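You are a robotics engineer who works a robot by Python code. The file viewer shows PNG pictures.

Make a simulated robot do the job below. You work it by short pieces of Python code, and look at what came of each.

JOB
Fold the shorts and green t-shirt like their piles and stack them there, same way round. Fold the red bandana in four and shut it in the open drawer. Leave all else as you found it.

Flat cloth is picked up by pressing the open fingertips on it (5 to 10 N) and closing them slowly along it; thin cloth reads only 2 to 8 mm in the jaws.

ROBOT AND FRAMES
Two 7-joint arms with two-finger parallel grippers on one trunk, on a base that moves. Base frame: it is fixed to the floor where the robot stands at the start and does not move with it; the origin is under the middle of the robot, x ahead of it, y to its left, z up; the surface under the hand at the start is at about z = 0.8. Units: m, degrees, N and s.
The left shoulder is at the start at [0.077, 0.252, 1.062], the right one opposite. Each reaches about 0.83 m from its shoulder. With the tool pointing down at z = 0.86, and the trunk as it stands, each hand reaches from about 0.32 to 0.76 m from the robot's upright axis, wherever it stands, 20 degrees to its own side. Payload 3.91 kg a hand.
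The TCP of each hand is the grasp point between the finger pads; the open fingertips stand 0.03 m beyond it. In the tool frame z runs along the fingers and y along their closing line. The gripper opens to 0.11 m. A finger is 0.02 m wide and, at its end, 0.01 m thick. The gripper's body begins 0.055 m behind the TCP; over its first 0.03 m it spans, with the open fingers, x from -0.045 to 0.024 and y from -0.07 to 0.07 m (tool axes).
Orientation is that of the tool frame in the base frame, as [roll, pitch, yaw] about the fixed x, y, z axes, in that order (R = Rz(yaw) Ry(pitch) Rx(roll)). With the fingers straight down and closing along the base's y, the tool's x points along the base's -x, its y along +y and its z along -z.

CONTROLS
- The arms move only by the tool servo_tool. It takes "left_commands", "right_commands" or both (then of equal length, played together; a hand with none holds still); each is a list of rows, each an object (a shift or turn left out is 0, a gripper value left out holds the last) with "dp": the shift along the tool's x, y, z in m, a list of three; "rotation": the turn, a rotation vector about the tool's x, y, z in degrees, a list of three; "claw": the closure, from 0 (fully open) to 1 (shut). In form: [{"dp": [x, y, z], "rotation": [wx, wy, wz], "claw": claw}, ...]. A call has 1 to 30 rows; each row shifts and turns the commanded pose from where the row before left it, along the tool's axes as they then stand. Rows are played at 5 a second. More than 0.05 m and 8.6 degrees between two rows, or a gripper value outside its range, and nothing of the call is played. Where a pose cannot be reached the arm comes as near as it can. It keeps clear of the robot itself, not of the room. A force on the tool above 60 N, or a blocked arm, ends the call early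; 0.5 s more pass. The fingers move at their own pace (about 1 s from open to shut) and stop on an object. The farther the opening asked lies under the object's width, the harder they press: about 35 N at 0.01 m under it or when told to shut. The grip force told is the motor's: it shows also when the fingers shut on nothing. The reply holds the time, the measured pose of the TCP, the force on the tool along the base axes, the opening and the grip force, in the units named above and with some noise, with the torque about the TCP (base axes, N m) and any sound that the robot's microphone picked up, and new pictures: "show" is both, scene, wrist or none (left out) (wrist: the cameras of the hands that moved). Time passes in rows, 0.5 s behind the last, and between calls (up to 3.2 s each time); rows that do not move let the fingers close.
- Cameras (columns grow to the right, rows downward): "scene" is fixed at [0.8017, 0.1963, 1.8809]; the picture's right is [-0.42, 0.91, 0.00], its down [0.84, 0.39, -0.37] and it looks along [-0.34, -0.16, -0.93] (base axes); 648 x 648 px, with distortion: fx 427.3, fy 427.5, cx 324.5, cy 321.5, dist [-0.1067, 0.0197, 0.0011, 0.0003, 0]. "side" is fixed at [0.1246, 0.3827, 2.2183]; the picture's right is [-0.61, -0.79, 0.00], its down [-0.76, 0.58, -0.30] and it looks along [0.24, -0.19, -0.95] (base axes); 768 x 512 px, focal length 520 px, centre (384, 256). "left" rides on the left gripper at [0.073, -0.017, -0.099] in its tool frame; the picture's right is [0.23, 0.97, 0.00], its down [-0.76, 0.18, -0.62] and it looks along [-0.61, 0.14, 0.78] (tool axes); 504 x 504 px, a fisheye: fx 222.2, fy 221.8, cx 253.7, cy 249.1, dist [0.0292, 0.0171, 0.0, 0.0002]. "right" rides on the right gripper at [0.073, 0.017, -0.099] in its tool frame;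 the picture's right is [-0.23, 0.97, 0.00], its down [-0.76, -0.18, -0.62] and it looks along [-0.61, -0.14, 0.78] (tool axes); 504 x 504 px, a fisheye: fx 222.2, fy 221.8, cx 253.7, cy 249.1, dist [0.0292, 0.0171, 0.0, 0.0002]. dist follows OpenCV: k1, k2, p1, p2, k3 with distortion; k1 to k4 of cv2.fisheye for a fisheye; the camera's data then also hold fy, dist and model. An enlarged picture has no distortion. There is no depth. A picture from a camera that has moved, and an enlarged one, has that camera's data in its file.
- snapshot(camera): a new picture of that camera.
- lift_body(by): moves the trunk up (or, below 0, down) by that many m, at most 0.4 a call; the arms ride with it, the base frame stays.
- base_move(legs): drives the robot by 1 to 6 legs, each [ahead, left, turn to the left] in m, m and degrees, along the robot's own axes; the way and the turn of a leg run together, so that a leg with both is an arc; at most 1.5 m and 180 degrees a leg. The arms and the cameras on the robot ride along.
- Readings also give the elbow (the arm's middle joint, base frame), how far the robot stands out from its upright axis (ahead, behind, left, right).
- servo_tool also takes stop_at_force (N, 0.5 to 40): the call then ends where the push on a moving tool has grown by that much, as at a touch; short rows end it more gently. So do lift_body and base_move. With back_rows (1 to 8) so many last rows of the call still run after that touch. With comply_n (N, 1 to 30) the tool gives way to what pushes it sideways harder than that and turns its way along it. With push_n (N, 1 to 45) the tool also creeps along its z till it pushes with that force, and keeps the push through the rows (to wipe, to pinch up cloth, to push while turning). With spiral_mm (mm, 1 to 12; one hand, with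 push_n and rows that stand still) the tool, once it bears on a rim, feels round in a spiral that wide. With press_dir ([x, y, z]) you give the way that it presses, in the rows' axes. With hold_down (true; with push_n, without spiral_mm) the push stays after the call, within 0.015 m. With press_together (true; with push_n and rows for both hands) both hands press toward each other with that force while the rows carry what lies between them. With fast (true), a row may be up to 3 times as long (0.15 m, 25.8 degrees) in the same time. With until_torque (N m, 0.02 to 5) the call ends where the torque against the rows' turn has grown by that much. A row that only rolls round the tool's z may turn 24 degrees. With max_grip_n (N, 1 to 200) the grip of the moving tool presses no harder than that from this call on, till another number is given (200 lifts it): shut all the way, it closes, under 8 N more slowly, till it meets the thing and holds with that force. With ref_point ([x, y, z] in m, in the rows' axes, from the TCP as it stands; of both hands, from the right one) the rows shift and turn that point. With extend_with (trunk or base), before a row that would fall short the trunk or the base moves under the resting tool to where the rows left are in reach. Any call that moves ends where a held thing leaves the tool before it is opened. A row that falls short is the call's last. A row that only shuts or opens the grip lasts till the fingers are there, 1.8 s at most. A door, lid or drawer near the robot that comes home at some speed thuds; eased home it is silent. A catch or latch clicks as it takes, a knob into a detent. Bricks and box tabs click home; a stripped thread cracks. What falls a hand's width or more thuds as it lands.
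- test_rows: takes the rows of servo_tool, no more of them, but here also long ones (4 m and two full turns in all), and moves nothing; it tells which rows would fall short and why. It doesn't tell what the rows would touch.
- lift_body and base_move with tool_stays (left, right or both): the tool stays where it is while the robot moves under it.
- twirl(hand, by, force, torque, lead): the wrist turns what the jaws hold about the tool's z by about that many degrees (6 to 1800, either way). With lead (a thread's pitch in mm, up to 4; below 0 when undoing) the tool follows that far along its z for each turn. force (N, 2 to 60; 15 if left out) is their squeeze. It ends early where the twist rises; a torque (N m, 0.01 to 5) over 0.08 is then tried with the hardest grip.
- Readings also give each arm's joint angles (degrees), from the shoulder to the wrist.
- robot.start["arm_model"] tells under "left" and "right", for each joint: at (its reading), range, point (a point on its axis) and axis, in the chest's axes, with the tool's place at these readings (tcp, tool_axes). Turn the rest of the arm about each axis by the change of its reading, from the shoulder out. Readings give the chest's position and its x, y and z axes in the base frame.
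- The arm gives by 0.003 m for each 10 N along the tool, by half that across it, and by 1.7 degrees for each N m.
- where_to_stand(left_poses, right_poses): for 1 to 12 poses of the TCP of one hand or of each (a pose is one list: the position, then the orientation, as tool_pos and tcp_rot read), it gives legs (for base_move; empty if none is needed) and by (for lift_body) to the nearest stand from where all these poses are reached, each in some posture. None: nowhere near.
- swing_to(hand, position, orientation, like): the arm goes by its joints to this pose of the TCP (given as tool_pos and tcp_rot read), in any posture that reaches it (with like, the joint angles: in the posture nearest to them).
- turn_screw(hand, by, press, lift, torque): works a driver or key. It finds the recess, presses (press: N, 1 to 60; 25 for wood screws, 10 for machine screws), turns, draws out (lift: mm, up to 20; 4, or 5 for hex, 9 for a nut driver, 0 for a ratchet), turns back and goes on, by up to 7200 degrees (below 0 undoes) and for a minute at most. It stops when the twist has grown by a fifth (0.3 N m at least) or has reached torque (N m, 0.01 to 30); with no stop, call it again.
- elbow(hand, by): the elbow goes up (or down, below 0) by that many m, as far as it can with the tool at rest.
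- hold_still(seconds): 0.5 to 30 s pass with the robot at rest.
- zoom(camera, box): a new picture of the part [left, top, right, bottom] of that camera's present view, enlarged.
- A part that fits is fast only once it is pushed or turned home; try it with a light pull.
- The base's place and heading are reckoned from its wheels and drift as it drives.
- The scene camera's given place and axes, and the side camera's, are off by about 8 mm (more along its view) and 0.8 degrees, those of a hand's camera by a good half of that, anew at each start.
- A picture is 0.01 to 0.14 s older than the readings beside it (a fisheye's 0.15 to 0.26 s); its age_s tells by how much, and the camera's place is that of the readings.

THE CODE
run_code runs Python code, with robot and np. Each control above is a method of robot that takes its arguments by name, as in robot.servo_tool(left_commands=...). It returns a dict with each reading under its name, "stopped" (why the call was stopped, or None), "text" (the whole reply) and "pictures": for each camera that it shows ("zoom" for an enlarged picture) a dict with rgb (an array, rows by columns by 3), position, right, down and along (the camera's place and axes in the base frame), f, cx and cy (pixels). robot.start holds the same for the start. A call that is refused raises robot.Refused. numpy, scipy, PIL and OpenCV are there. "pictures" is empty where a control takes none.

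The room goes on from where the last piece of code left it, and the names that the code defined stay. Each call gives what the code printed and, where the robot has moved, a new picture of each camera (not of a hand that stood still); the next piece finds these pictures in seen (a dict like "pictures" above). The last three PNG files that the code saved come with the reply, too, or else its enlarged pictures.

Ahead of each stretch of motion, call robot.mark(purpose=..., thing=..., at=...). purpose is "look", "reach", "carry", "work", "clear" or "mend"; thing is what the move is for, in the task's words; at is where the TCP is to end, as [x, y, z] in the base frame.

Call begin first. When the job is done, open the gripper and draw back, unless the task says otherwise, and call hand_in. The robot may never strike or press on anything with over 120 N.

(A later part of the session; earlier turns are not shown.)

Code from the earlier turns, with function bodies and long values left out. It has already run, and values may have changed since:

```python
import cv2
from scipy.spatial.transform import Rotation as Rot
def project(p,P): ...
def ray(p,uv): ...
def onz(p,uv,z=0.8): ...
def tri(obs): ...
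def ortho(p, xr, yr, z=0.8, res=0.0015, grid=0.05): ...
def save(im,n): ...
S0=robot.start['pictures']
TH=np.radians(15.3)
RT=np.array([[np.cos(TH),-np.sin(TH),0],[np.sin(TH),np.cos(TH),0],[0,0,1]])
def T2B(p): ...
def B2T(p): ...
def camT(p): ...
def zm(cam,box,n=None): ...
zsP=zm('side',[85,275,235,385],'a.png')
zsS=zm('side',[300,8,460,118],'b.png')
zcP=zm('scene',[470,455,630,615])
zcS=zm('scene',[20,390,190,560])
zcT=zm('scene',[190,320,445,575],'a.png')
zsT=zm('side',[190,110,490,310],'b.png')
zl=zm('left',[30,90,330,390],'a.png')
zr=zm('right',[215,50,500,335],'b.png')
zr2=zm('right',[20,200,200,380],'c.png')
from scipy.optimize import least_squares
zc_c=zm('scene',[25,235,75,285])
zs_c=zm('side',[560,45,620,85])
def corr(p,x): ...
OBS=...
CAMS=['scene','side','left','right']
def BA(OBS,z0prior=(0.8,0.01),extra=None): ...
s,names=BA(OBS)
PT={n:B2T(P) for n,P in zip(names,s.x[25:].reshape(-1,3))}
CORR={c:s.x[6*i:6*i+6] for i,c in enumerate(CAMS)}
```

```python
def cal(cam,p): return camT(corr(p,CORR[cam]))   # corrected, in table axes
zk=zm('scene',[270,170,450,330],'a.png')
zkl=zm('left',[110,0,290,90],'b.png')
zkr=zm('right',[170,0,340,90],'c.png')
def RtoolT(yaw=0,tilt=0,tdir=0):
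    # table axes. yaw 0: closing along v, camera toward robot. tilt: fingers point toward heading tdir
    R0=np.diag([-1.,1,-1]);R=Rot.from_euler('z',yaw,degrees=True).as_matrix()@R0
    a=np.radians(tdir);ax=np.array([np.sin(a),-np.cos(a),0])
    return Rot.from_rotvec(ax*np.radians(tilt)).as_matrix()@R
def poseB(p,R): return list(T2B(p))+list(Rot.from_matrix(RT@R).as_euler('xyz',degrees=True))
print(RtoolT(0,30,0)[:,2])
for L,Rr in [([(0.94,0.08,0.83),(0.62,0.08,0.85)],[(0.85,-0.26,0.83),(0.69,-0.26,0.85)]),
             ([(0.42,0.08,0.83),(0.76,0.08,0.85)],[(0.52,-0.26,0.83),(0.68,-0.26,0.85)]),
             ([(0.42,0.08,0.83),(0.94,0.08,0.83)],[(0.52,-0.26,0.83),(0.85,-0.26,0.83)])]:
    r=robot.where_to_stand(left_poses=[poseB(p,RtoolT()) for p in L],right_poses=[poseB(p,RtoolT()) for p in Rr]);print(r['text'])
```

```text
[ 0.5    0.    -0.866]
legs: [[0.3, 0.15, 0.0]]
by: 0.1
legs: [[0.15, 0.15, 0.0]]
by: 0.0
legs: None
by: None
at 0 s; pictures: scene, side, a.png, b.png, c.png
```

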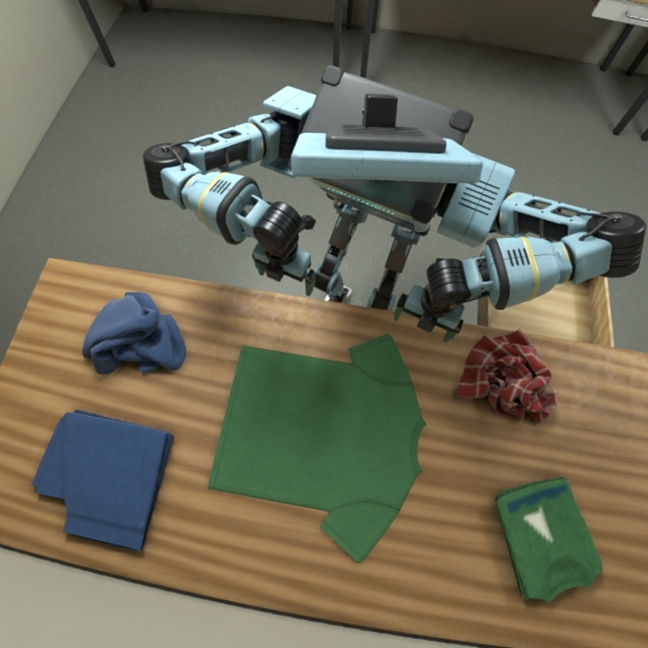

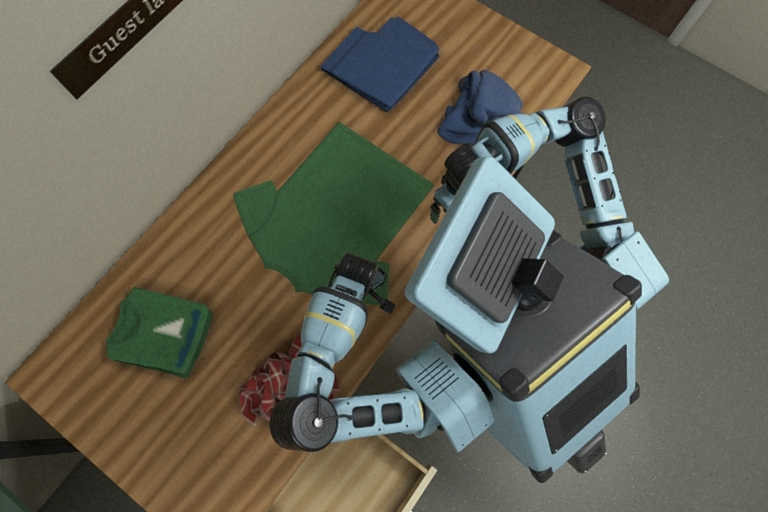

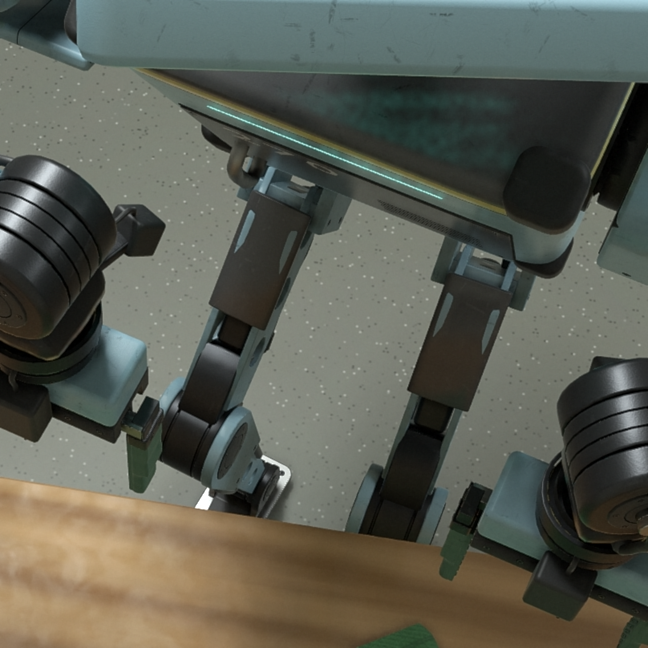

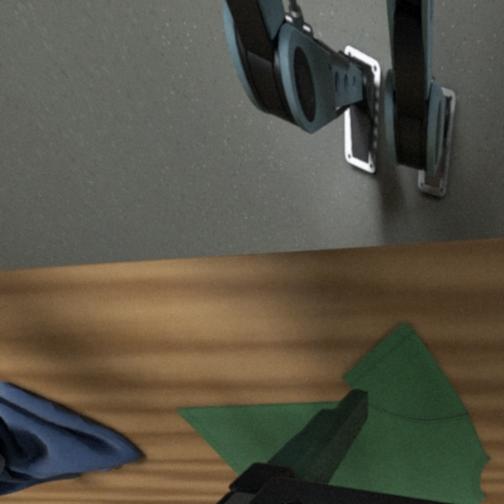

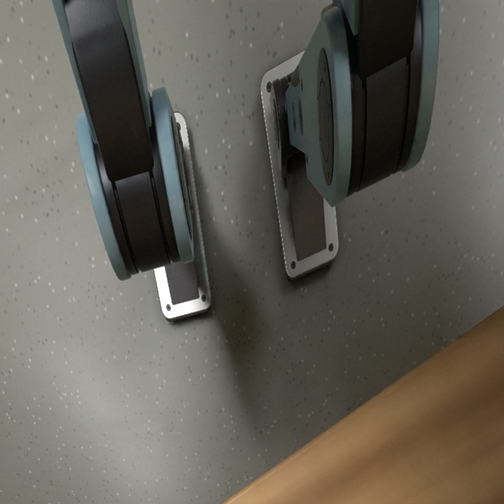

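```python
AM=robot.start['arm_model']
def fk(hand,q):
    m=AM[hand];R=np.eye(3);t=np.zeros(3);ax=[];pts=[]
    for i in range(7):
        a=np.array(m['axis'][i]);a=a/np.linalg.norm(a);p=np.array(m['point'][i])
        ax.append(R@a);pts.append(R@p+t)
        Ri=Rot.from_rotvec(a*np.radians(q[i]-m['at'][i])).as_matrix()
        t=R@(p-Ri@p)+t;R=R@Ri
    return R@np.array(m['tcp'])+t,R@np.array(m['tool_axes']).T,np.array(ax),np.array(pts)
CH0=np.array([0.06,0,1.0729]);CR0=np.array(robot.start['chest axes']).T
def chest(stand,dz=0):
    Rz=Rot.from_euler('z',stand[2],degrees=True).as_matrix()
    return np.array([stand[0],stand[1],dz])+Rz@CH0,Rz@CR0
def ik(hand,p,R,stand,q0,dz=0,it=80):
    c,C=chest(stand,dz);pc=C.T@(np.array(p)-c);Rc=C.T@R
    q=np.array(q0,float);rg=np.array(AM[hand]['range'])
    for _ in range(it):
        pp,RR,ax,pts=fk(hand,q)
        e=np.r_[pc-pp,0.3*Rot.from_matrix(Rc@RR.T).as_rotvec()]
        if np.linalg.norm(e)<3e-4:break
        J=np.vstack([np.cross(ax,pp-pts).T,0.3*ax.T])
        w=np.ones(7)
        for k in range(3):
            Jw=J*w;dq=w*(Jw.T@np.linalg.solve(Jw@Jw.T+4e-4*np.eye(6),e))
            bad=((q<=rg[:,0]+3.01)&(dq<0))|((q>=rg[:,1]-3.01)&(dq>0))
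            if not bad.any():break
            w[bad]=0
        dq=np.degrees(dq);dq*=min(1,10/np.abs(dq).max());q=np.clip(q+dq,rg[:,0]+3,rg[:,1]-3)
    pp,RR,ax,pts=fk(hand,q)
    return q,np.linalg.norm(pc-pp),np.degrees(Rot.from_matrix(Rc@RR.T).magnitude()),C@pts[3]+c
def chain(hand,poses,stand,q0=None,dz=0,verbose=True):
    q=np.array(LAST[hand+'_joint angles'] if q0 is None else q0,float);out=[]
    for p,R in poses:
        q,ep,er,el=ik(hand,p,R,stand,q,dz);out.append((ep,er))
        if verbose:print(hand,np.round(p,2),'err %.3f %.1f'%(ep,er),np.round(q),'elb',np.round(el,2))
    return np.max(out,0)
LAST=robot.start
def tipP(tip,R): return (np.array(tip,float)-0.03*R[:,2],R)
for st in [(0.15,-0.12,0),(0.12,-0.10,0)]:
  print(st)
  chain('left',[tipP((0.43,0.09,0.805),RtoolT()),tipP((0.586,0.09,0.95),RtoolT(0,15,180))]+[tipP((0.735,0.09,0.825),RtoolT(0,t,180)) for t in (20,30,40)],st)
  chain('right',[tipP((0.51,-0.26,0.805),RtoolT()),tipP((0.586,-0.26,0.87),RtoolT(0,15,180))]+[tipP((0.655,-0.26,0.825),RtoolT(0,t,180)) for t in (30,45,60)],st)
```

```text
(0.15, -0.12, 0)
left [0.43 0.09 0.84] err 0.043 5.2 [-20. 144.  37. 141.  96. -51.  87.] elb [0.46 0.31 1.22]
left [0.59 0.09 0.98] err 0.000 0.0 [-14. 144.  49. 107. 133. -81.  50.] elb [0.44 0.31 1.24]
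left [0.75 0.09 0.85] err 0.042 6.3 [ -63.  144.   97.   76.   97. -102.   43.] elb [0.51 0.3  1.04]
left [0.75 0.09 0.85] err 0.063 9.8 [ -63.  144.   97.   72.  102. -107.   42.] elb [0.51 0.3  1.04]
left [0.75 0.09 0.85] err 0.086 10.0 [ -63.  144.   91.   70.  111. -109.   41.] elb [0.51 0.3  1.04]
right [ 0.51 -0.26  0.84] err 0.000 0.0 [ 124.   41. -100.  134.  -95.   83.  -86.] elb [ 0.5  -0.57  1.07]
right [ 0.59 -0.26  0.9 ] err 0.000 0.0 [ 129.   35.  -94.  107.  -71.   93. -109.] elb [ 0.51 -0.54  1.09]
right [ 0.67 -0.26  0.85] err 0.000 0.0 [ 121.   23.  -97.   73.  -66.  102. -129.] elb [ 0.55 -0.47  1.05]
right [ 0.68 -0.26  0.85] err 0.000 0.0 [ 121.   14. -106.   53.  -53.  112. -139.] elb [ 0.56 -0.42  1.05]
right [ 0.68 -0.26  0.84] err 0.020 3.5 [ 129.    3. -144.   45.  -18.  112. -155.] elb [ 0.56 -0.37  1.07]
(0.12, -0.1, 0)
left [0.43 0.09 0.84] err 0.020 2.3 [-23. 144.  43. 141.  93. -54.  92.] elb [0.44 0.33 1.2 ]
left [0.59 0.09 0.98] err 0.000 0.0 [-26. 144.  64.  99. 126. -89.  54.] elb [0.45 0.33 1.2 ]
left [0.75 0.09 0.85] err 0.070 8.0 [-55. 144.  82.  76. 106. -91.  42.] elb [0.48 0.32 1.07]
left [0.75 0.09 0.85] err 0.092 10.7 [-57. 144.  82.  73. 111. -97.  41.] elb [0.48 0.32 1.06]
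left [0.75 0.09 0.85] err 0.113 13.5 [ -58.  144.   82.   70.  116. -102.   40.] elb [0.48 0.32 1.06]
right [ 0.51 -0.26  0.84] err 0.000 0.0 [124.  44. -99. 129. -94.  83. -94.] elb [ 0.46 -0.56  1.06]
right [ 0.59 -0.26  0.9 ] err 0.000 0.0 [ 128.   36.  -94.  100.  -72.   95. -115.] elb [ 0.48 -0.52  1.09]
right [ 0.67 -0.26  0.85] err 0.000 0.0 [ 121.   21.  -97.   63.  -67.  105. -136.] elb [ 0.52 -0.44  1.05]
right [ 0.68 -0.26  0.85] err 0.000 0.0 [ 126.    5. -130.   37.  -37.  112. -155.] elb [ 0.53 -0.36  1.07]
right [ 0.68 -0.26  0.84] err 0.036 6.3 [ 128.    4. -144.   43.  -20.  112. -157.] elb [ 0.53 -0.36  1.07]
at 0 s; pictures: none, as the robot has not moved
```

```python
print(fk('left',AM['right']['at'])[:2])
qn=[110,40,-85,110,-80,80,-90]
for st in [(0.15,-0.12,0),(0.12,-0.12,0),(0.09,-0.10,0)]:
  print(st)
  chain('left',[tipP((0.43,0.09,0.805),RtoolT(0,t,0)) for t in (20,0)]+[tipP((0.586,0.09,0.95),RtoolT(0,15,180))]+[tipP((0.735,0.09,0.825),RtoolT(0,t,180)) for t in (20,30,40)],st,qn)
def rows_from(p0,R0,path):
    rows=[];p,R=np.array(p0,float),R0
    for e in path:
        p1,R1=np.array(e[0],float),e[1]
        d={'dp':[float(a) for a in R.T@(p1-p)],'rotation':[float(a) for a in np.degrees(Rot.from_matrix(R.T@R1).as_rotvec())]}
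        if len(e)>2 and e[2] is not None:d['claw']=float(np.clip(e[2],0,1))
        rows.append(d);p,R=p1,R1
    return rows
def curT(hand,r=None):
    r=r or LAST
    return B2T(r[hand+'_tool_pos']),RT.T@Rot.from_euler('xyz',r[hand+'_tcp_rot'],degrees=True).as_matrix()
p0,R0=curT('left')
print(robot.test_rows(left_commands=rows_from(p0,R0,[(B2T((0.40,0.25,0.86)),R0),(B2T((0.55,0.25,0.9)),R0),(B2T((0.65,0.2,0.85)),R0)]))['text'])
```

```text
(array([0.334 , 0.0717, 0.1515]), array([[-0.8454,  0.0064,  0.5342],
       [ 0.0028,  1.    , -0.0075],
       [-0.5342, -0.0048, -0.8453]]))
(0.15, -0.12, 0)
left [0.42 0.09 0.83] err 0.097 10.8 [ 115.   47.  -98.  141. -113.   91.  -84.] elb [0.47 0.35 1.03]
left [0.43 0.09 0.84] err 0.043 5.2 [116.  54. -94. 141. -94.  89. -93.] elb [0.45 0.38 1.04]
left [0.59 0.09 0.98] err 0.000 0.0 [ 131.   45.  -84.  107.  -66.  106. -114.] elb [0.48 0.35 1.1 ]
left [0.75 0.09 0.85] err 0.000 0.0 [ 120.   24.  -91.   60.  -79.  103. -144.] elb [0.54 0.24 1.05]
left [0.75 0.09 0.85] err 0.000 0.0 [ 119.   16.  -93.   41.  -76.  112. -153.] elb [0.55 0.19 1.04]
left [0.75 0.09 0.85] err 0.011 1.8 [ 125.    3. -144.   23.  -30.  112. -169.] elb [0.56 0.13 1.06]
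(0.12, -0.12, 0)
left [0.42 0.09 0.83] err 0.076 8.4 [ 116.   50.  -97.  141. -114.   89.  -87.] elb [0.43 0.37 1.03]
left [0.43 0.09 0.84] err 0.023 2.7 [117.  55. -94. 141. -96.  88. -94.] elb [0.41 0.39 1.04]
left [0.59 0.09 0.98] err 0.000 0.0 [ 131.   42.  -85.  100.  -68.  107. -118.] elb [0.46 0.33 1.11]
left [0.75 0.09 0.85] err 0.000 0.0 [ 120.   17.  -92.   44.  -80.  104. -152.] elb [0.52 0.2  1.05]
left [0.75 0.09 0.85] err 0.006 0.7 [ 121.    2. -114.   13.  -62.  112. -169.] elb [0.53 0.12 1.04]
left [0.75 0.09 0.85] err 0.032 4.0 [ 124.    2. -143.   20.  -31.  112. -169.] elb [0.53 0.13 1.05]
(0.09, -0.1, 0)
left [0.42 0.09 0.83] err 0.051 5.6 [ 117.   47.  -97.  141. -116.   89.  -84.] elb [0.41 0.37 1.03]
left [0.43 0.09 0.84] err 0.000 0.0 [118.  52. -94. 141. -97.  87. -91.] elb [0.39 0.4  1.04]
left [0.59 0.09 0.98] err 0.000 0.0 [ 131.   36.  -86.   91.  -69.  107. -121.] elb [0.45 0.32 1.11]
left [0.75 0.09 0.85] err 0.003 0.4 [ 120.   -0.  -94.   11.  -82.  106. -168.] elb [0.5  0.12 1.05]
left [0.75 0.09 0.85] err 0.030 3.5 [ 120.    3.  -97.   18.  -77.  111. -164.] elb [0.5  0.14 1.04]
left [0.75 0.09 0.85] err 0.055 6.4 [ 123.   -1. -144.   15.  -30.  112. -169.] elb [0.5  0.13 1.04]
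left hand would fall short: row 3 (row 3: joint 2 at its end (1 is at the shoulder); short by 0.045 m and 0.0 degrees; another posture of the arm reaches the last pose; with extend_with the robot looks for a place from which the rows are in reach)
at 0 s; pictures: scene, side
```

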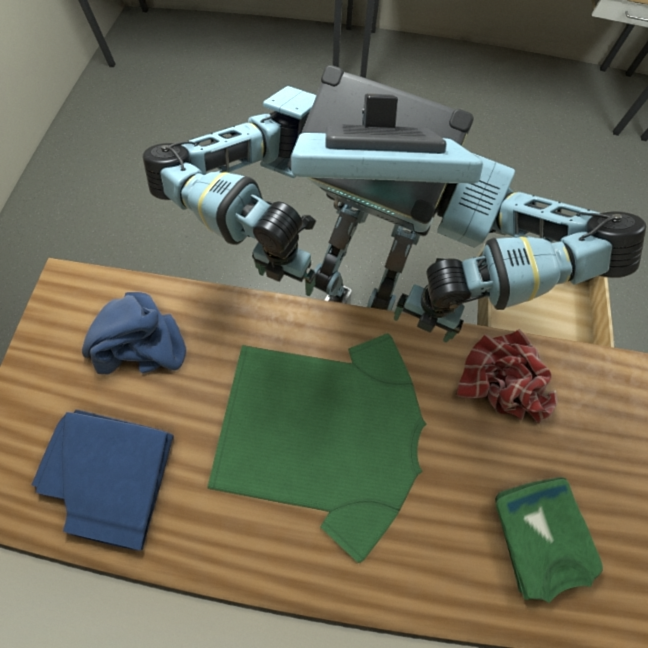

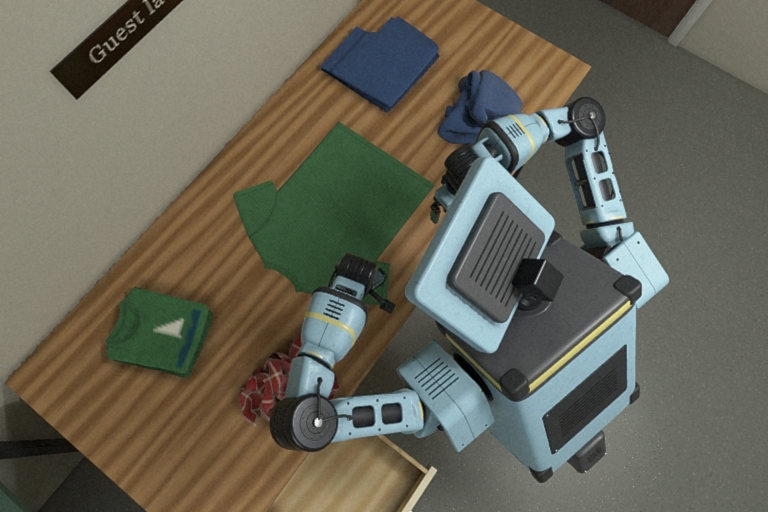

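```python
sc=corr(S0['scene'],CORR['scene']);sd=corr(S0['side'],CORR['side'])
def toC(X): return CR0.T@(X-CH0)
for a,b in [((331,74),(628,290)),((461,121),(514,383))]:
    X,e=tri([(sc,a),(sd,b)]);print(X,toC(X),e)
def onplaneC(p,uv,i,val):
    o=toC(p['position']);d=CR0.T@ray(p,uv);return o+d*(val-o[i])/d[i]
top=toC(X)[2];print('front top',onplaneC(sc,(421,211),2,top),onplaneC(sc,(421,211),1,toC(X)[1]))
print('back bottom',onplaneC(sd,(541,473),1,toC(X)[1]),onplaneC(sd,(541,473),0,toC(X)[0]))
for a,b in [((294,170),(486,160)),((476,184),(408,297))]:
    X2,e=tri([(sc,a),(sd,b)]);print('head',X2,e)
zkc=corr(zk,CORR['scene'])
print('knee',tri([(zkc,(232,450)),(corr(zkl,CORR['left']),(305,78))]))
```

```text
[ 0.0243 -0.1437  1.2366] [-0.1175 -0.1437  0.1194] [np.float64(0.006013179095885816), np.float64(0.006013179095885893)]
[0.0292 0.1553 1.2374] [-0.1138  0.1553  0.1226] [np.float64(0.001051105672864793), np.float64(0.0010511056728648238)]
front top [0.0895 0.1506 0.1226] [0.1009 0.1553 0.2238]
back bottom [-0.1026  0.1553 -0.3443] [-0.1138  0.161  -0.311 ]
head [ 0.3779 -0.0548  1.332 ] [np.float64(0.001777027740102974), np.float64(0.001777027740103023)]
head [0.262  0.2256 1.3236] [np.float64(0.0006941121514131301), np.float64(0.0006941121514130923)]
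knee (array([ 0.0988, -0.073 ,  0.4154]), [np.float64(0.002197123789668946), np.float64(0.002197123789668961)])
at 0 s; pictures: none, as the robot has not moved
```

```python
OFF=np.zeros(3)  # (du,dv,dyaw): true(camera) = told + offset
def upd(r):
    global LAST
    LAST=r
    if r.get('stopped'):print('STOPPED:',r['stopped'])
    return r
def standT(r=None):
    r=r or LAST;x,y,h=r['robot x, y, heading'];p=B2T((x,y,0));return np.array([p[0],p[1],h-np.degrees(TH)])
def leg_to(st):
    s=standT();th=np.radians(st[2]-s[2]);a=np.radians(s[2])
    d=np.array(st[:2])-s[:2];d=np.array([np.cos(a)*d[0]+np.sin(a)*d[1],-np.sin(a)*d[0]+np.cos(a)*d[1]])
    if abs(th)>1e-3:
        V=np.array([[np.sin(th),-(1-np.cos(th))],[1-np.cos(th),np.sin(th)]])/th;d=np.linalg.solve(V,d)
    return [float(d[0]),float(d[1]),float(np.degrees(th))]
def mark(purpose,thing,p): robot.mark(purpose=purpose,thing=thing,at=[float(a) for a in T2B(p)])
def status(r=None):
    r=r or LAST
    print('t',r['t'],'stand',np.round(standT(r),3),'chest z',r['chest position'][2])
    for h in('left','right'):
        if h+'_tool_pos' in r:
            p,R=curT(h,r);print(h,'tcp',np.round(p,4),'tip',np.round(p+0.03*R[:,2],4),'z',np.round(R[:,2],2),'F',np.round(B2T(r[h+'_contact_force']),1),'w',r[h+'_grip_width'],'gf',r[h+'_finger_force'],np.round(r[h+'_joint angles']))
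mark('reach','green t-shirt, near sleeve and hem',(0.43,0.09,0.835))
leg=leg_to((0.085,-0.05,0));print(leg)
r=upd(robot.base_move(legs=[leg]));print(r['text'])
ps=poseB((0.44,0.10,0.96),RtoolT())
q,ep,er,el=ik('left',(0.44,0.10,0.96),RtoolT(),standT(),qn);print(q,ep,el)
r=upd(robot.swing_to(hand='left',position=[float(a) for a in ps[:3]],orientation=[float(a) for a in ps[3:]],like=[float(a) for a in q]));print(r['text'])
status()
```

```text
[0.09061250979201735, -0.0374130169188603, 15.000000000000002]
t: 1.6
left_tool_pos: [0.4046, 0.3142, 0.9997]
left_tcp_rot: [180.0, -0.1, -164.6]
left_contact_force: [-0.1, 0.0, 0.2]
left_ft_torque: [0.01, -0.02, -0.01]
left_grip_width: 0.11
left_finger_force: 0.1
left_joint angles: [3.1, 129.6, 44.5, 128.4, 122.1, -75.6, 59.3]
left_elbow: [0.1701, 0.505, 1.2509]
right_tool_pos: [0.525, 0.013, 1.0226]
right_tcp_rot: [179.6, 0.0, -165.0]
right_contact_force: [0.3, -0.2, 0.5]
right_ft_torque: [0.03, 0.04, 0.0]
right_grip_width: 0.11
right_finger_force: 0.1
right_joint angles: [140.9, 26.5, -84.4, 109.8, -69.5, 96.7, -94.7]
right_elbow: [0.551, -0.292, 1.1643]
trunk travel left (down, up): [-0.325, 0.189]
robot x, y, heading: [0.0949, -0.0255, 14.8]
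stands out: [0.48, 0.31, 0.57, 0.44]
chest position: [0.1552, -0.0108, 1.0729]
chest axes: [[0.8171, 0.217, -0.5341], [-0.2566, 0.9665, 0.0], [0.5162, 0.137, 0.8454]]
[129.5914  42.9582 -79.0758 133.841  -74.9837  97.6034 -87.0861] 3.7884329769349745e-05 [0.4264 0.4047 1.1016]
t: 7.5
left_tool_pos: [0.3987, 0.2128, 0.9599]
left_tcp_rot: [180.0, 0.1, -164.9]
left_contact_force: [-0.1, -0.3, 0.3]
left_ft_torque: [0.05, -0.01, 0.01]
left_grip_width: 0.11
left_finger_force: 0.1
left_joint angles: [126.2, 42.7, -75.5, 134.2, -75.8, 100.2, -86.7]
left_elbow: [0.3091, 0.5021, 1.088]
right_tool_pos: [0.5247, 0.0129, 1.0229]
right_tcp_rot: [179.6, 0.0, -165.0]
right_contact_force: [0.1, 0.1, -0.1]
right_ft_torque: [-0.02, 0.01, 0.0]
right_grip_width: 0.11
right_finger_force: 0.2
right_joint angles: [140.8, 26.5, -84.5, 109.8, -69.5, 96.6, -94.7]
right_elbow: [0.5518, -0.292, 1.1649]
trunk travel left (down, up): [-0.325, 0.189]
robot x, y, heading: [0.0951, -0.0256, 14.8]
stands out: [0.47, 0.31, 0.53, 0.44]
chest position: [0.1552, -0.0112, 1.0733]
chest axes: [[0.8176, 0.2174, -0.5332], [-0.2569, 0.9664, 0.0001], [0.5153, 0.1369, 0.846]]
t 7.5 stand [ 0.085 -0.05  -0.5  ] chest z 1.0733
left tcp [0.4407 0.1001 0.9599] tip [0.4408 0.1001 0.9299] z [ 0. -0. -1.] F [-0.2 -0.3  0.3] w 0.11 gf 0.1 [126.  43. -76. 134. -76. 100. -87.]
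right tcp [ 0.5095 -0.126   1.0229] tip [ 0.5095 -0.1258  0.9929] z [ 0.    0.01 -1.  ] F [ 0.1  0.1 -0.1] w 0.11 gf 0.2 [141.  26. -84. 110. -70.  97. -95.]
at 8 s; pictures: scene, right, left, side
```

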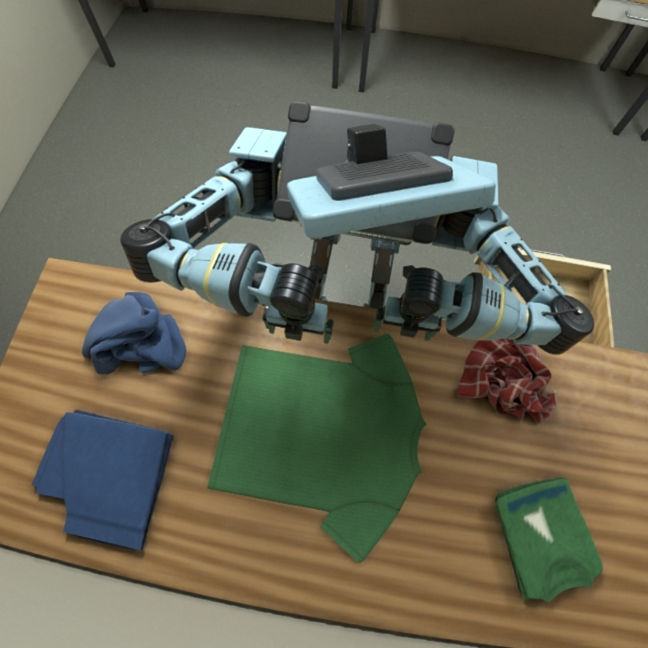

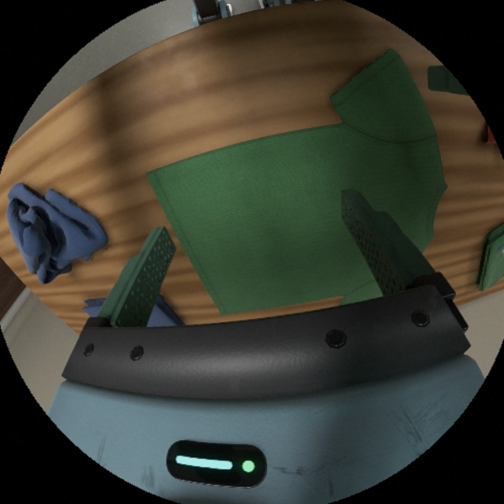

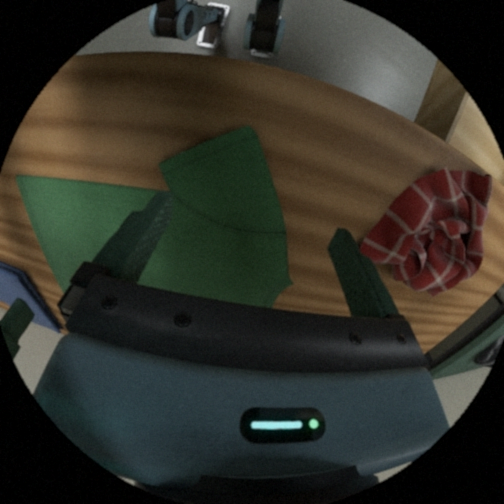

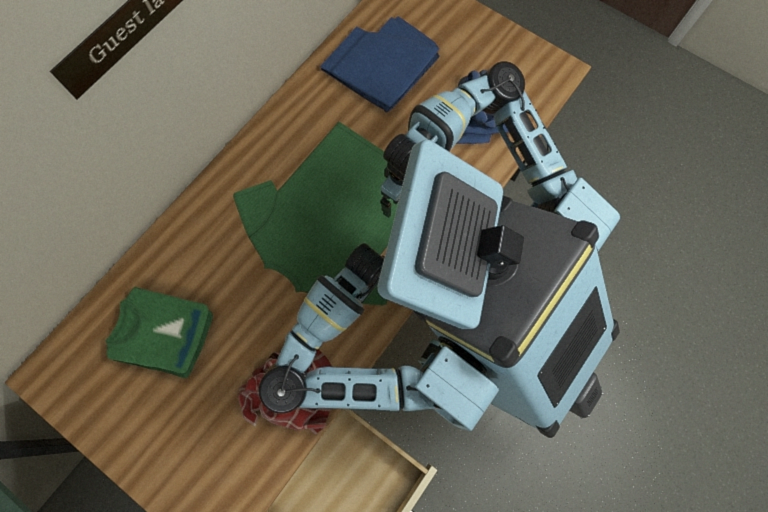

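```python
Z0=0.806
def tips(hand,r=None):
    r=r or LAST;p,R=curT(hand,r);w=r[hand+'_grip_width']
    return [p+R@np.array([sx*0.01,sy*(w/2+0.005),0.03]) for sy in(-1,1) for sx in(-1,1)]
def draw(pic,pts,col=(255,0,255),im=None):
    im=pic['rgb'].copy() if im is None else im
    for P in pts:
        u=project(pic,P);cv2.circle(im,(int(round(u[0])),int(round(u[1]))),2,col,-1)
    return im
def zoomat(cam,P,half,n=None,show_tips=False):
    base=cal(cam,S0[cam]);P=np.array(P,float);c=project(base,P);d=(P-base['position'])@base['along'];h=half*base['f']/d
    H,W=base['rgb'].shape[:2];hx=h*W/H
    x0=np.clip(c[0]-hx,0,max(0,W-2*hx));y0=np.clip(c[1]-h,0,max(0,H-2*h))
    p=cal(cam,zm(cam,[x0,y0,min(W,x0+2*hx),min(H,y0+2*h)]))
    if n: save(draw(p,tips('left')+tips('right')) if show_tips else p['rgb'],n)
    return p
zoomat('scene',(0.47,0,0.96),0.22,'a.png',True)
def wcam(hand,p):
    # hand-camera correction turns with the hand
    x=CORR[hand];p0=S0[hand]
    A0=np.array([p0['right'],p0['down'],p0['along']]).T;A=np.array([p['right'],p['down'],p['along']]).T
    M=A@A0.T
    return camT(corr(p,np.r_[M@x[:3],M@x[3:]]))
for h,n in(('left','b.png'),('right','c.png')):
    p=wcam(h,seen[h]);im=draw(p,[PT[k] for k in('hemN','slNi','slNo','colN','colF')]);im=draw(p,tips(h),(255,255,0),im)
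    save(cv2.resize(im,None,fx=1.6,fy=1.6),n)
```

```text
at 8 s; pictures: a.png, b.png, c.png
```

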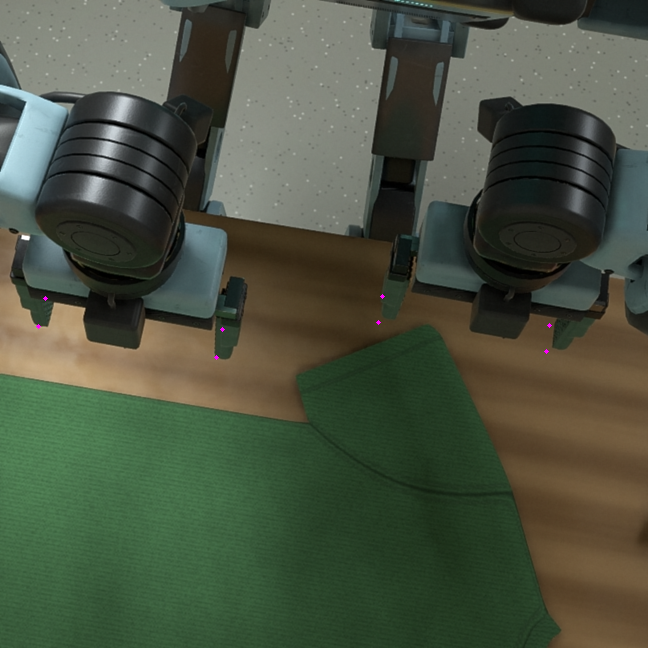

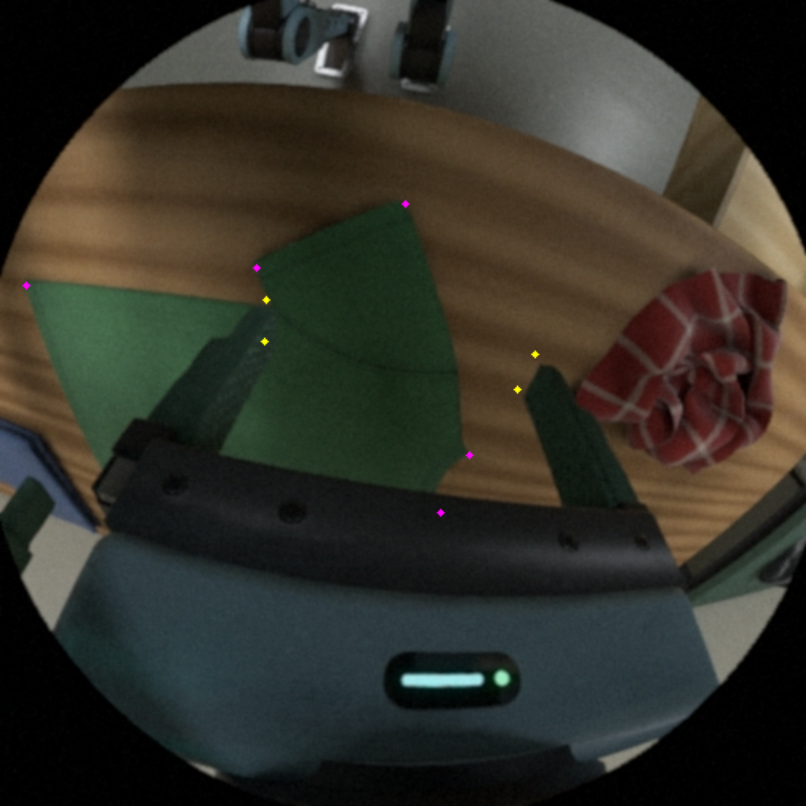

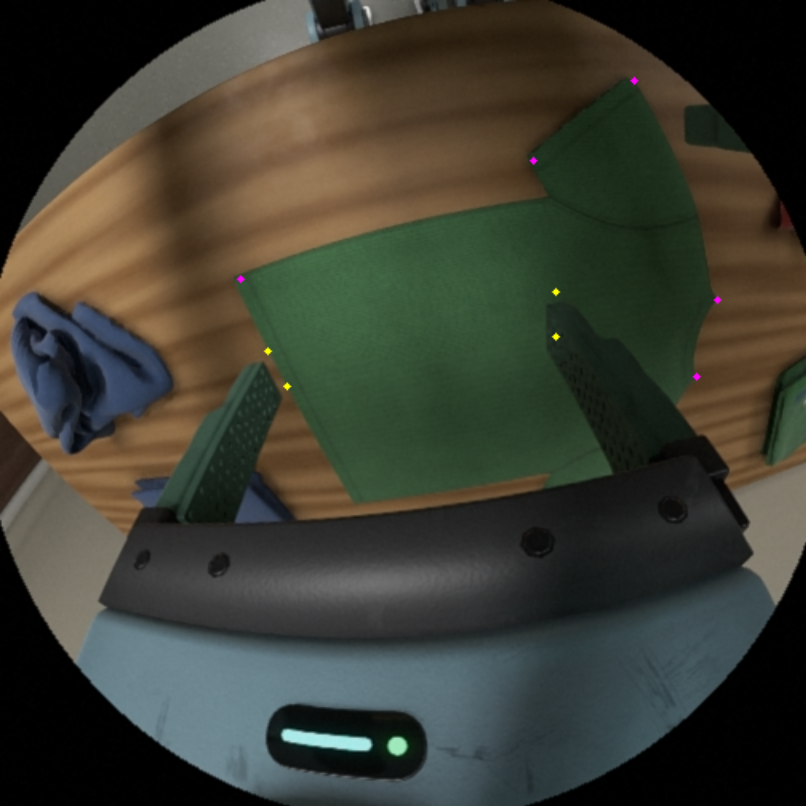

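```python
from scipy.interpolate import PchipInterpolator, CubicHermiteSpline
from scipy.spatial.transform import Slerp
CLAW={'left':0.,'right':0.}
def cw(w): return 1-w/0.11
def gen(hand,keys,start=None):
    # keys: (row number, tcp, R, claw or None); smooth path through them, at rest at both ends
    p0,R0=start or curT(hand)
    ts=[0]+[k[0] for k in keys];P=np.array([p0]+[k[1] for k in keys],float);Rs=[R0]+[k[2] for k in keys]
    cl=[CLAW[hand]]
    for k in keys: cl.append(cl[-1] if (len(k)<4 or k[3] is None) else k[3])
    def spl(Y):
        d=PchipInterpolator(ts,Y).derivative()(ts);d[0]*=0.3;d[-1]*=0.2
        return CubicHermiteSpline(ts,Y,d)
    ang=np.r_[0,np.cumsum([Rot.from_matrix(a.T@b).magnitude()+1e-6 for a,b in zip(Rs[:-1],Rs[1:])])]
    sp=spl(P);sa=spl(ang);sl=Slerp(ang,Rot.from_matrix(np.array(Rs)))
    out=[]
    for i in range(1,ts[-1]+1):
        out.append((sp(i),sl(float(np.clip(sa(i),0,ang[-1]))).as_matrix(),float(np.interp(i,ts,cl))))
    return out
def mk(paths):
    kw={};n=max(len(p) for p in paths.values())
    for h,p in paths.items():
        p=list(p)+[p[-1]]*(n-len(p));kw[h+'_commands']=rows_from(*curT(h),p)
    return kw
def limits(kw):
    return {k:(len(v),round(max(np.linalg.norm(r['dp']) for r in v),3),round(max(np.linalg.norm(r['rotation']) for r in v),1)) for k,v in kw.items()}
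def test(paths):
    kw=mk(paths);print(limits(kw));t=robot.test_rows(**kw)['text'];print(t);return t
def play(paths,check=True,**opt):
    kw=mk(paths)
    if check:
        t=robot.test_rows(**kw)['text']
        if 'short' in t and 'no row' not in t.lower():
            print(limits(kw),t);raise RuntimeError('would fall short')
    r=upd(robot.servo_tool(**kw,**opt))
    for h,p in paths.items():
        if len(p[-1])>2 and p[-1][2] is not None:CLAW[h]=p[-1][2]
    for l in r['text'].split('\n'):
        if not any(l.startswith(a) for a in('t:','left_','right_','trunk','robot x','stands','chest')):print('>>',l)
    return r
Rd=RtoolT()
paths={'left':gen('left',[(10,(0.43,0.070,0.848),Rd,cw(0.04))]),
       'right':gen('right',[(6,(0.513,-0.245,0.90),Rd,cw(0.04)),(10,(0.513,-0.259,0.848),Rd,cw(0.04))])}
test(paths)
```

```text
{'left_commands': (10, np.float64(0.016), np.float64(0.0)), 'right_commands': (10, np.float64(0.036), np.float64(0.1))}
every row is in reach
at 8 s; pictures: scene, side
```

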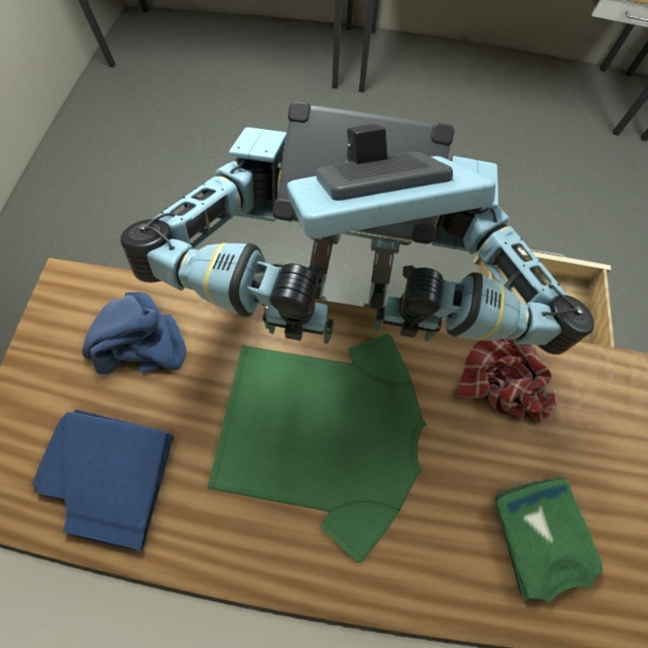

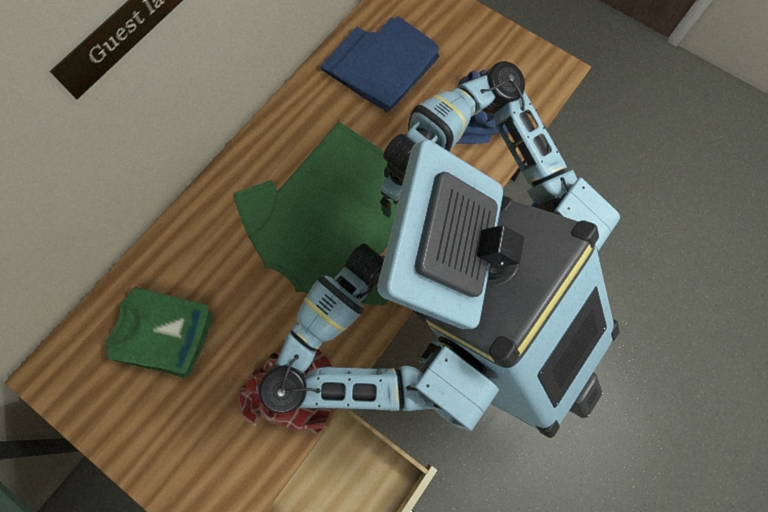

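```python
def play(paths,check=True,**opt):
    kw=mk(paths)
    if check:
        t=robot.test_rows(**kw)['text']
        if 'every row is in reach' not in t:
            print(limits(kw),t);raise RuntimeError('would fall short')
    r=upd(robot.servo_tool(**kw,**opt))
    for h,p in paths.items():
        if len(p[-1])>2 and p[-1][2] is not None:CLAW[h]=p[-1][2]
    for l in r['text'].split('\n'):
        if not any(l.startswith(a) for a in('t:','left_','right_','trunk','robot x','stands','chest')):print('>>',l)
    return r
play(paths);status()
zoomat('scene',(0.5,-0.09,0.82),0.25,'a.png',True)
```

```text
>> left joints allow a turn about the tool's z of: [90.0, -250.0]
>> right joints allow a turn about the tool's z of: [280.0, -60.0]
t 9.9 stand [ 0.085 -0.05  -0.5  ] chest z 1.0739
left tcp [0.4298 0.0695 0.8481] tip [0.4296 0.0696 0.8181] z [-0.01  0.   -1.  ] F [-0.3 -0.2  0.5] w 0.0401 gf 0.0 [114.  37. -88. 136. -96.  93. -81.]
right tcp [ 0.5129 -0.2585  0.8476] tip [ 0.5129 -0.2585  0.8176] z [ 0. -0. -1.] F [-0.  -0.1  0.2] w 0.04 gf 0.0 [ 123.   50.  -96.  124.  -93.   85. -107.]
at 10 s; pictures: scene, right, left, side, a.png
```

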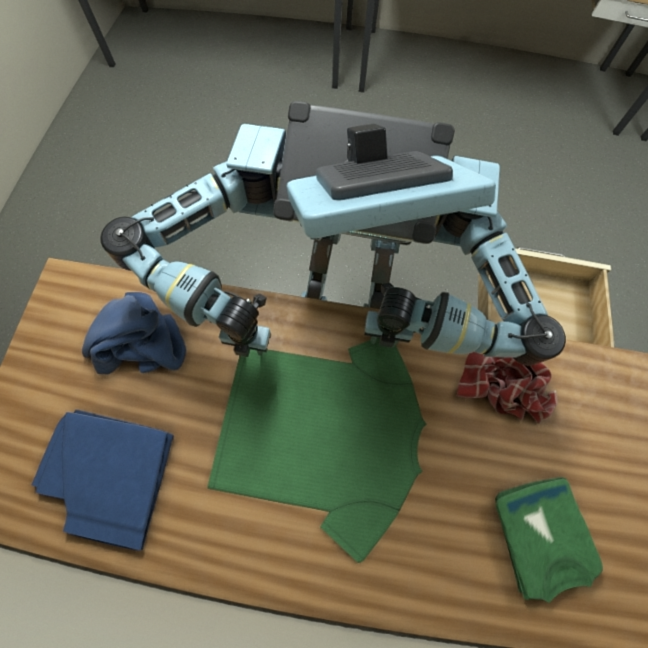

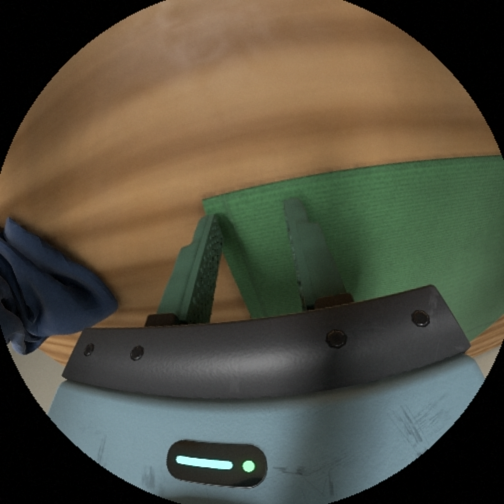

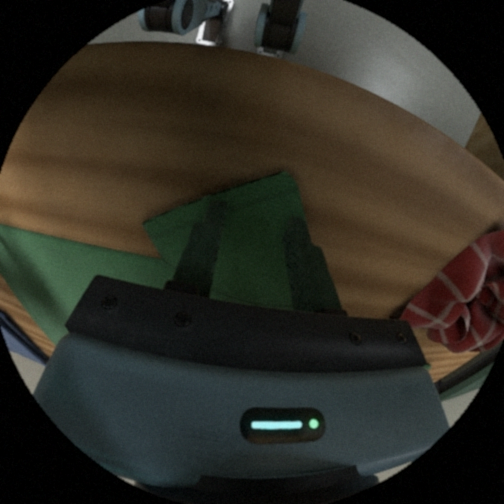

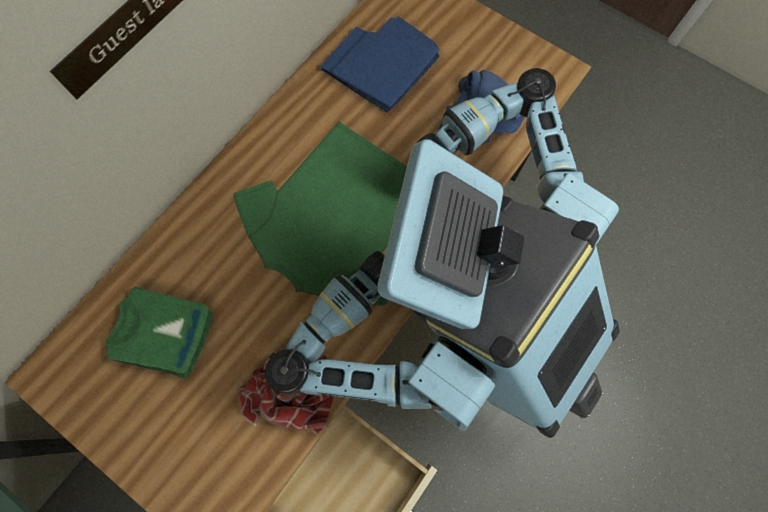

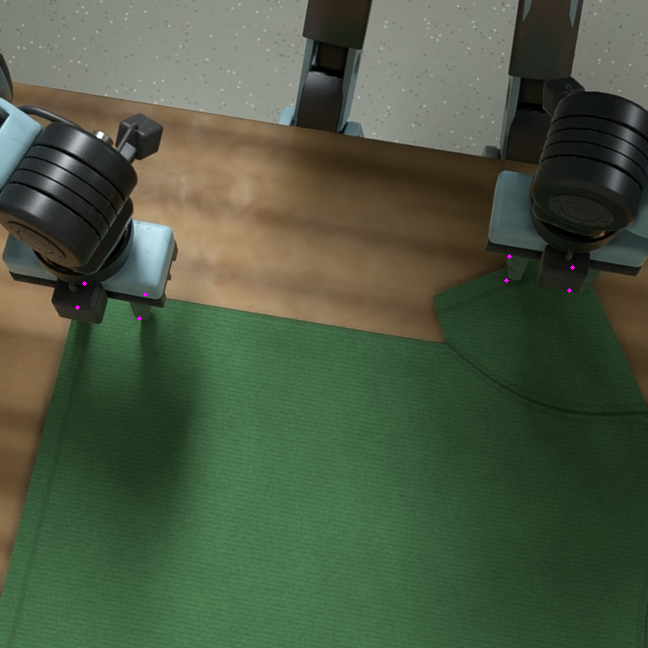

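```python
def press(hands,n=7,force=7):
    kw={h+'_commands':[{'dp':[0,0,0]} for _ in range(n)] for h in hands}
    r=upd(robot.servo_tool(**kw,push_n=force));return r
def close_rows(w0,side=0,step=0.005,pre=0):
    # side: +1/-1 keeps the finger on that side of the tool's y still
    rows=[{'dp':[0,0,0]} for _ in range(pre)];w=w0
    while w-step>0.0125:
        w-=step;rows.append({'dp':[0,side*step/2,0],'claw':cw(w)})
    rest=side*(w-0.004)/2
    rows.append({'dp':[0,rest*0.7,0],'claw':1.0});rows.append({'dp':[0,rest*0.3,0],'claw':1.0});rows.append({'dp':[0,0,0],'claw':1.0})
    return rows
def pinch(spec,force=7,pre=0,step=0.005):
    kw={h+'_commands':close_rows(LAST[h+'_grip_width'],s,step,pre) for h,s in spec.items()}
    n=max(len(v) for v in kw.values())
    for v in kw.values(): v+= [{'dp':[0,0,0],'claw':1.0}]*(n-len(v))
    r=upd(robot.servo_tool(**kw,push_n=force))
    for h in spec:CLAW[h]=1.0
    return r
r=press(['left','right']);print(r['text'][-400:]);status()
if all(r[h+'_contact_force'][2]>4.5 for h in('left','right')):
    r=pinch({'left':0,'right':1});status()
```

```text
2, 1.0559]
left joints allow a turn about the tool's z of: [90.0, -260.0]
right joints allow a turn about the tool's z of: [280.0, -60.0]
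trunk travel left (down, up): [-0.325, 0.189]
robot x, y, heading: [0.0952, -0.0256, 14.8]
stands out: [0.48, 0.31, 0.49, 0.56]
chest position: [0.1546, -0.0112, 1.074]
chest axes: [[0.8182, 0.2174, -0.5322], [-0.2569, 0.9664, -0.0001], [0.5143, 0.1368, 0.8466]]
t 11.7 stand [ 0.085 -0.05  -0.5  ] chest z 1.074
left tcp [0.4291 0.0691 0.8326] tip [0.429  0.0692 0.8026] z [-0.  0. -1.] F [-0.  -0.1  0.7] w 0.0401 gf 0.1 [113.  38. -89. 136. -99.  92. -82.]
right tcp [ 0.5133 -0.2588  0.8325] tip [ 0.5135 -0.2588  0.8025] z [ 0.01 -0.   -1.  ] F [-0.8 -1.1  6.8] w 0.0398 gf 0.1 [ 121.   50.  -97.  124.  -95.   84. -107.]
at 12 s; pictures: scene, right, left, side
```

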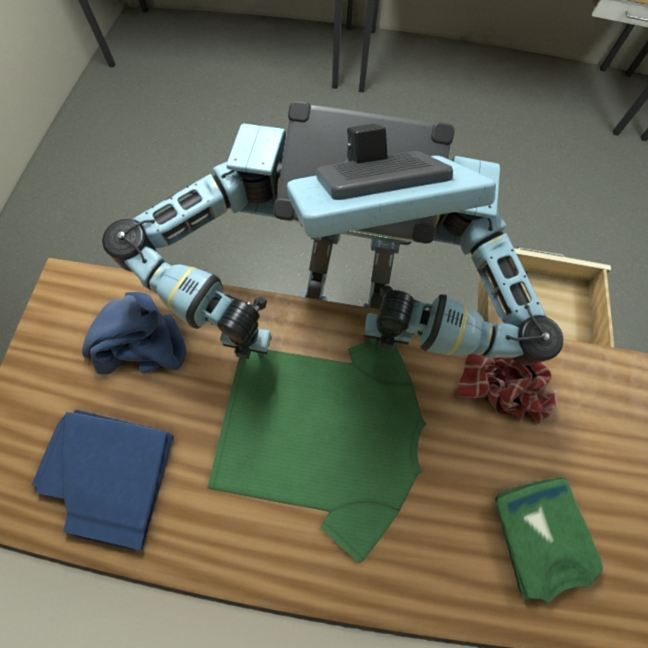

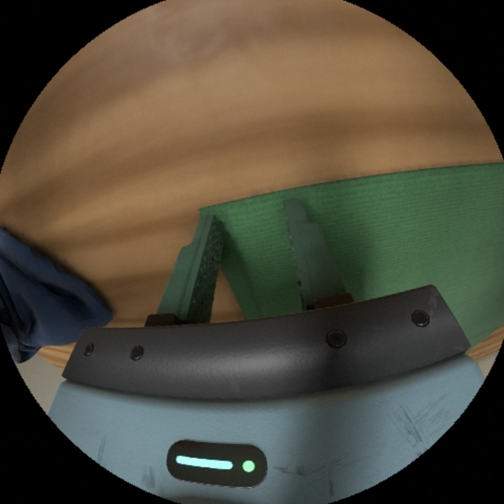

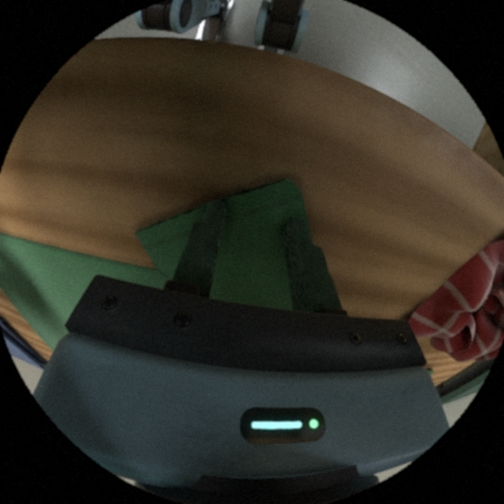

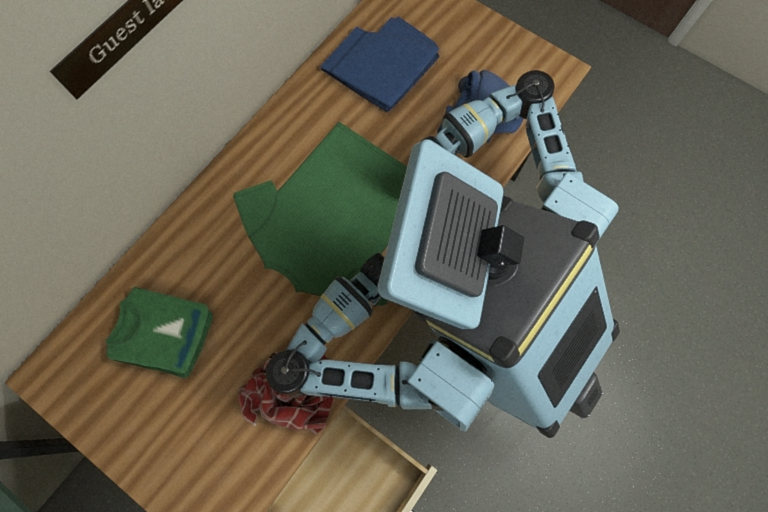

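```python
r=press(['left'],4);status()
if all(r[h+'_contact_force'][2]>4.5 for h in('left','right')):
    r=pinch({'left':0,'right':1});status()
    zoomat('scene',(0.5,-0.09,0.82),0.25,'a.png')
```

```text
t 12.6 stand [ 0.085 -0.05  -0.5  ] chest z 1.074
left tcp [0.429  0.0694 0.8311] tip [0.429  0.0693 0.8011] z [ 0. -0. -1.] F [0.3 0.6 7.3] w 0.0401 gf 0.1 [112.  38. -89. 136. -99.  92. -82.]
right tcp [ 0.5133 -0.2588  0.8325] tip [ 0.5135 -0.2588  0.8025] z [ 0.01 -0.   -1.  ] F [-0.6 -1.1  6.5] w 0.0398 gf 0.1 [ 121.   50.  -97.  124.  -95.   84. -107.]
t 14.5 stand [ 0.085 -0.05  -0.5  ] chest z 1.0739
left tcp [0.4289 0.0696 0.8313] tip [0.429  0.0694 0.8013] z [ 0.   -0.01 -1.  ] F [ 0.5 -1.2  4.6] w 0.0035 gf 35.1 [112.  38. -89. 136. -99.  92. -82.]
right tcp [ 0.5136 -0.2416  0.8323] tip [ 0.5137 -0.2415  0.8023] z [ 0.  0. -1.] F [-0.1 -1.9  7. ] w 0.0058 gf 5.5 [ 121.   47.  -96.  123.  -95.   84. -104.]
at 14 s; pictures: scene, right, left, side, a.png
```

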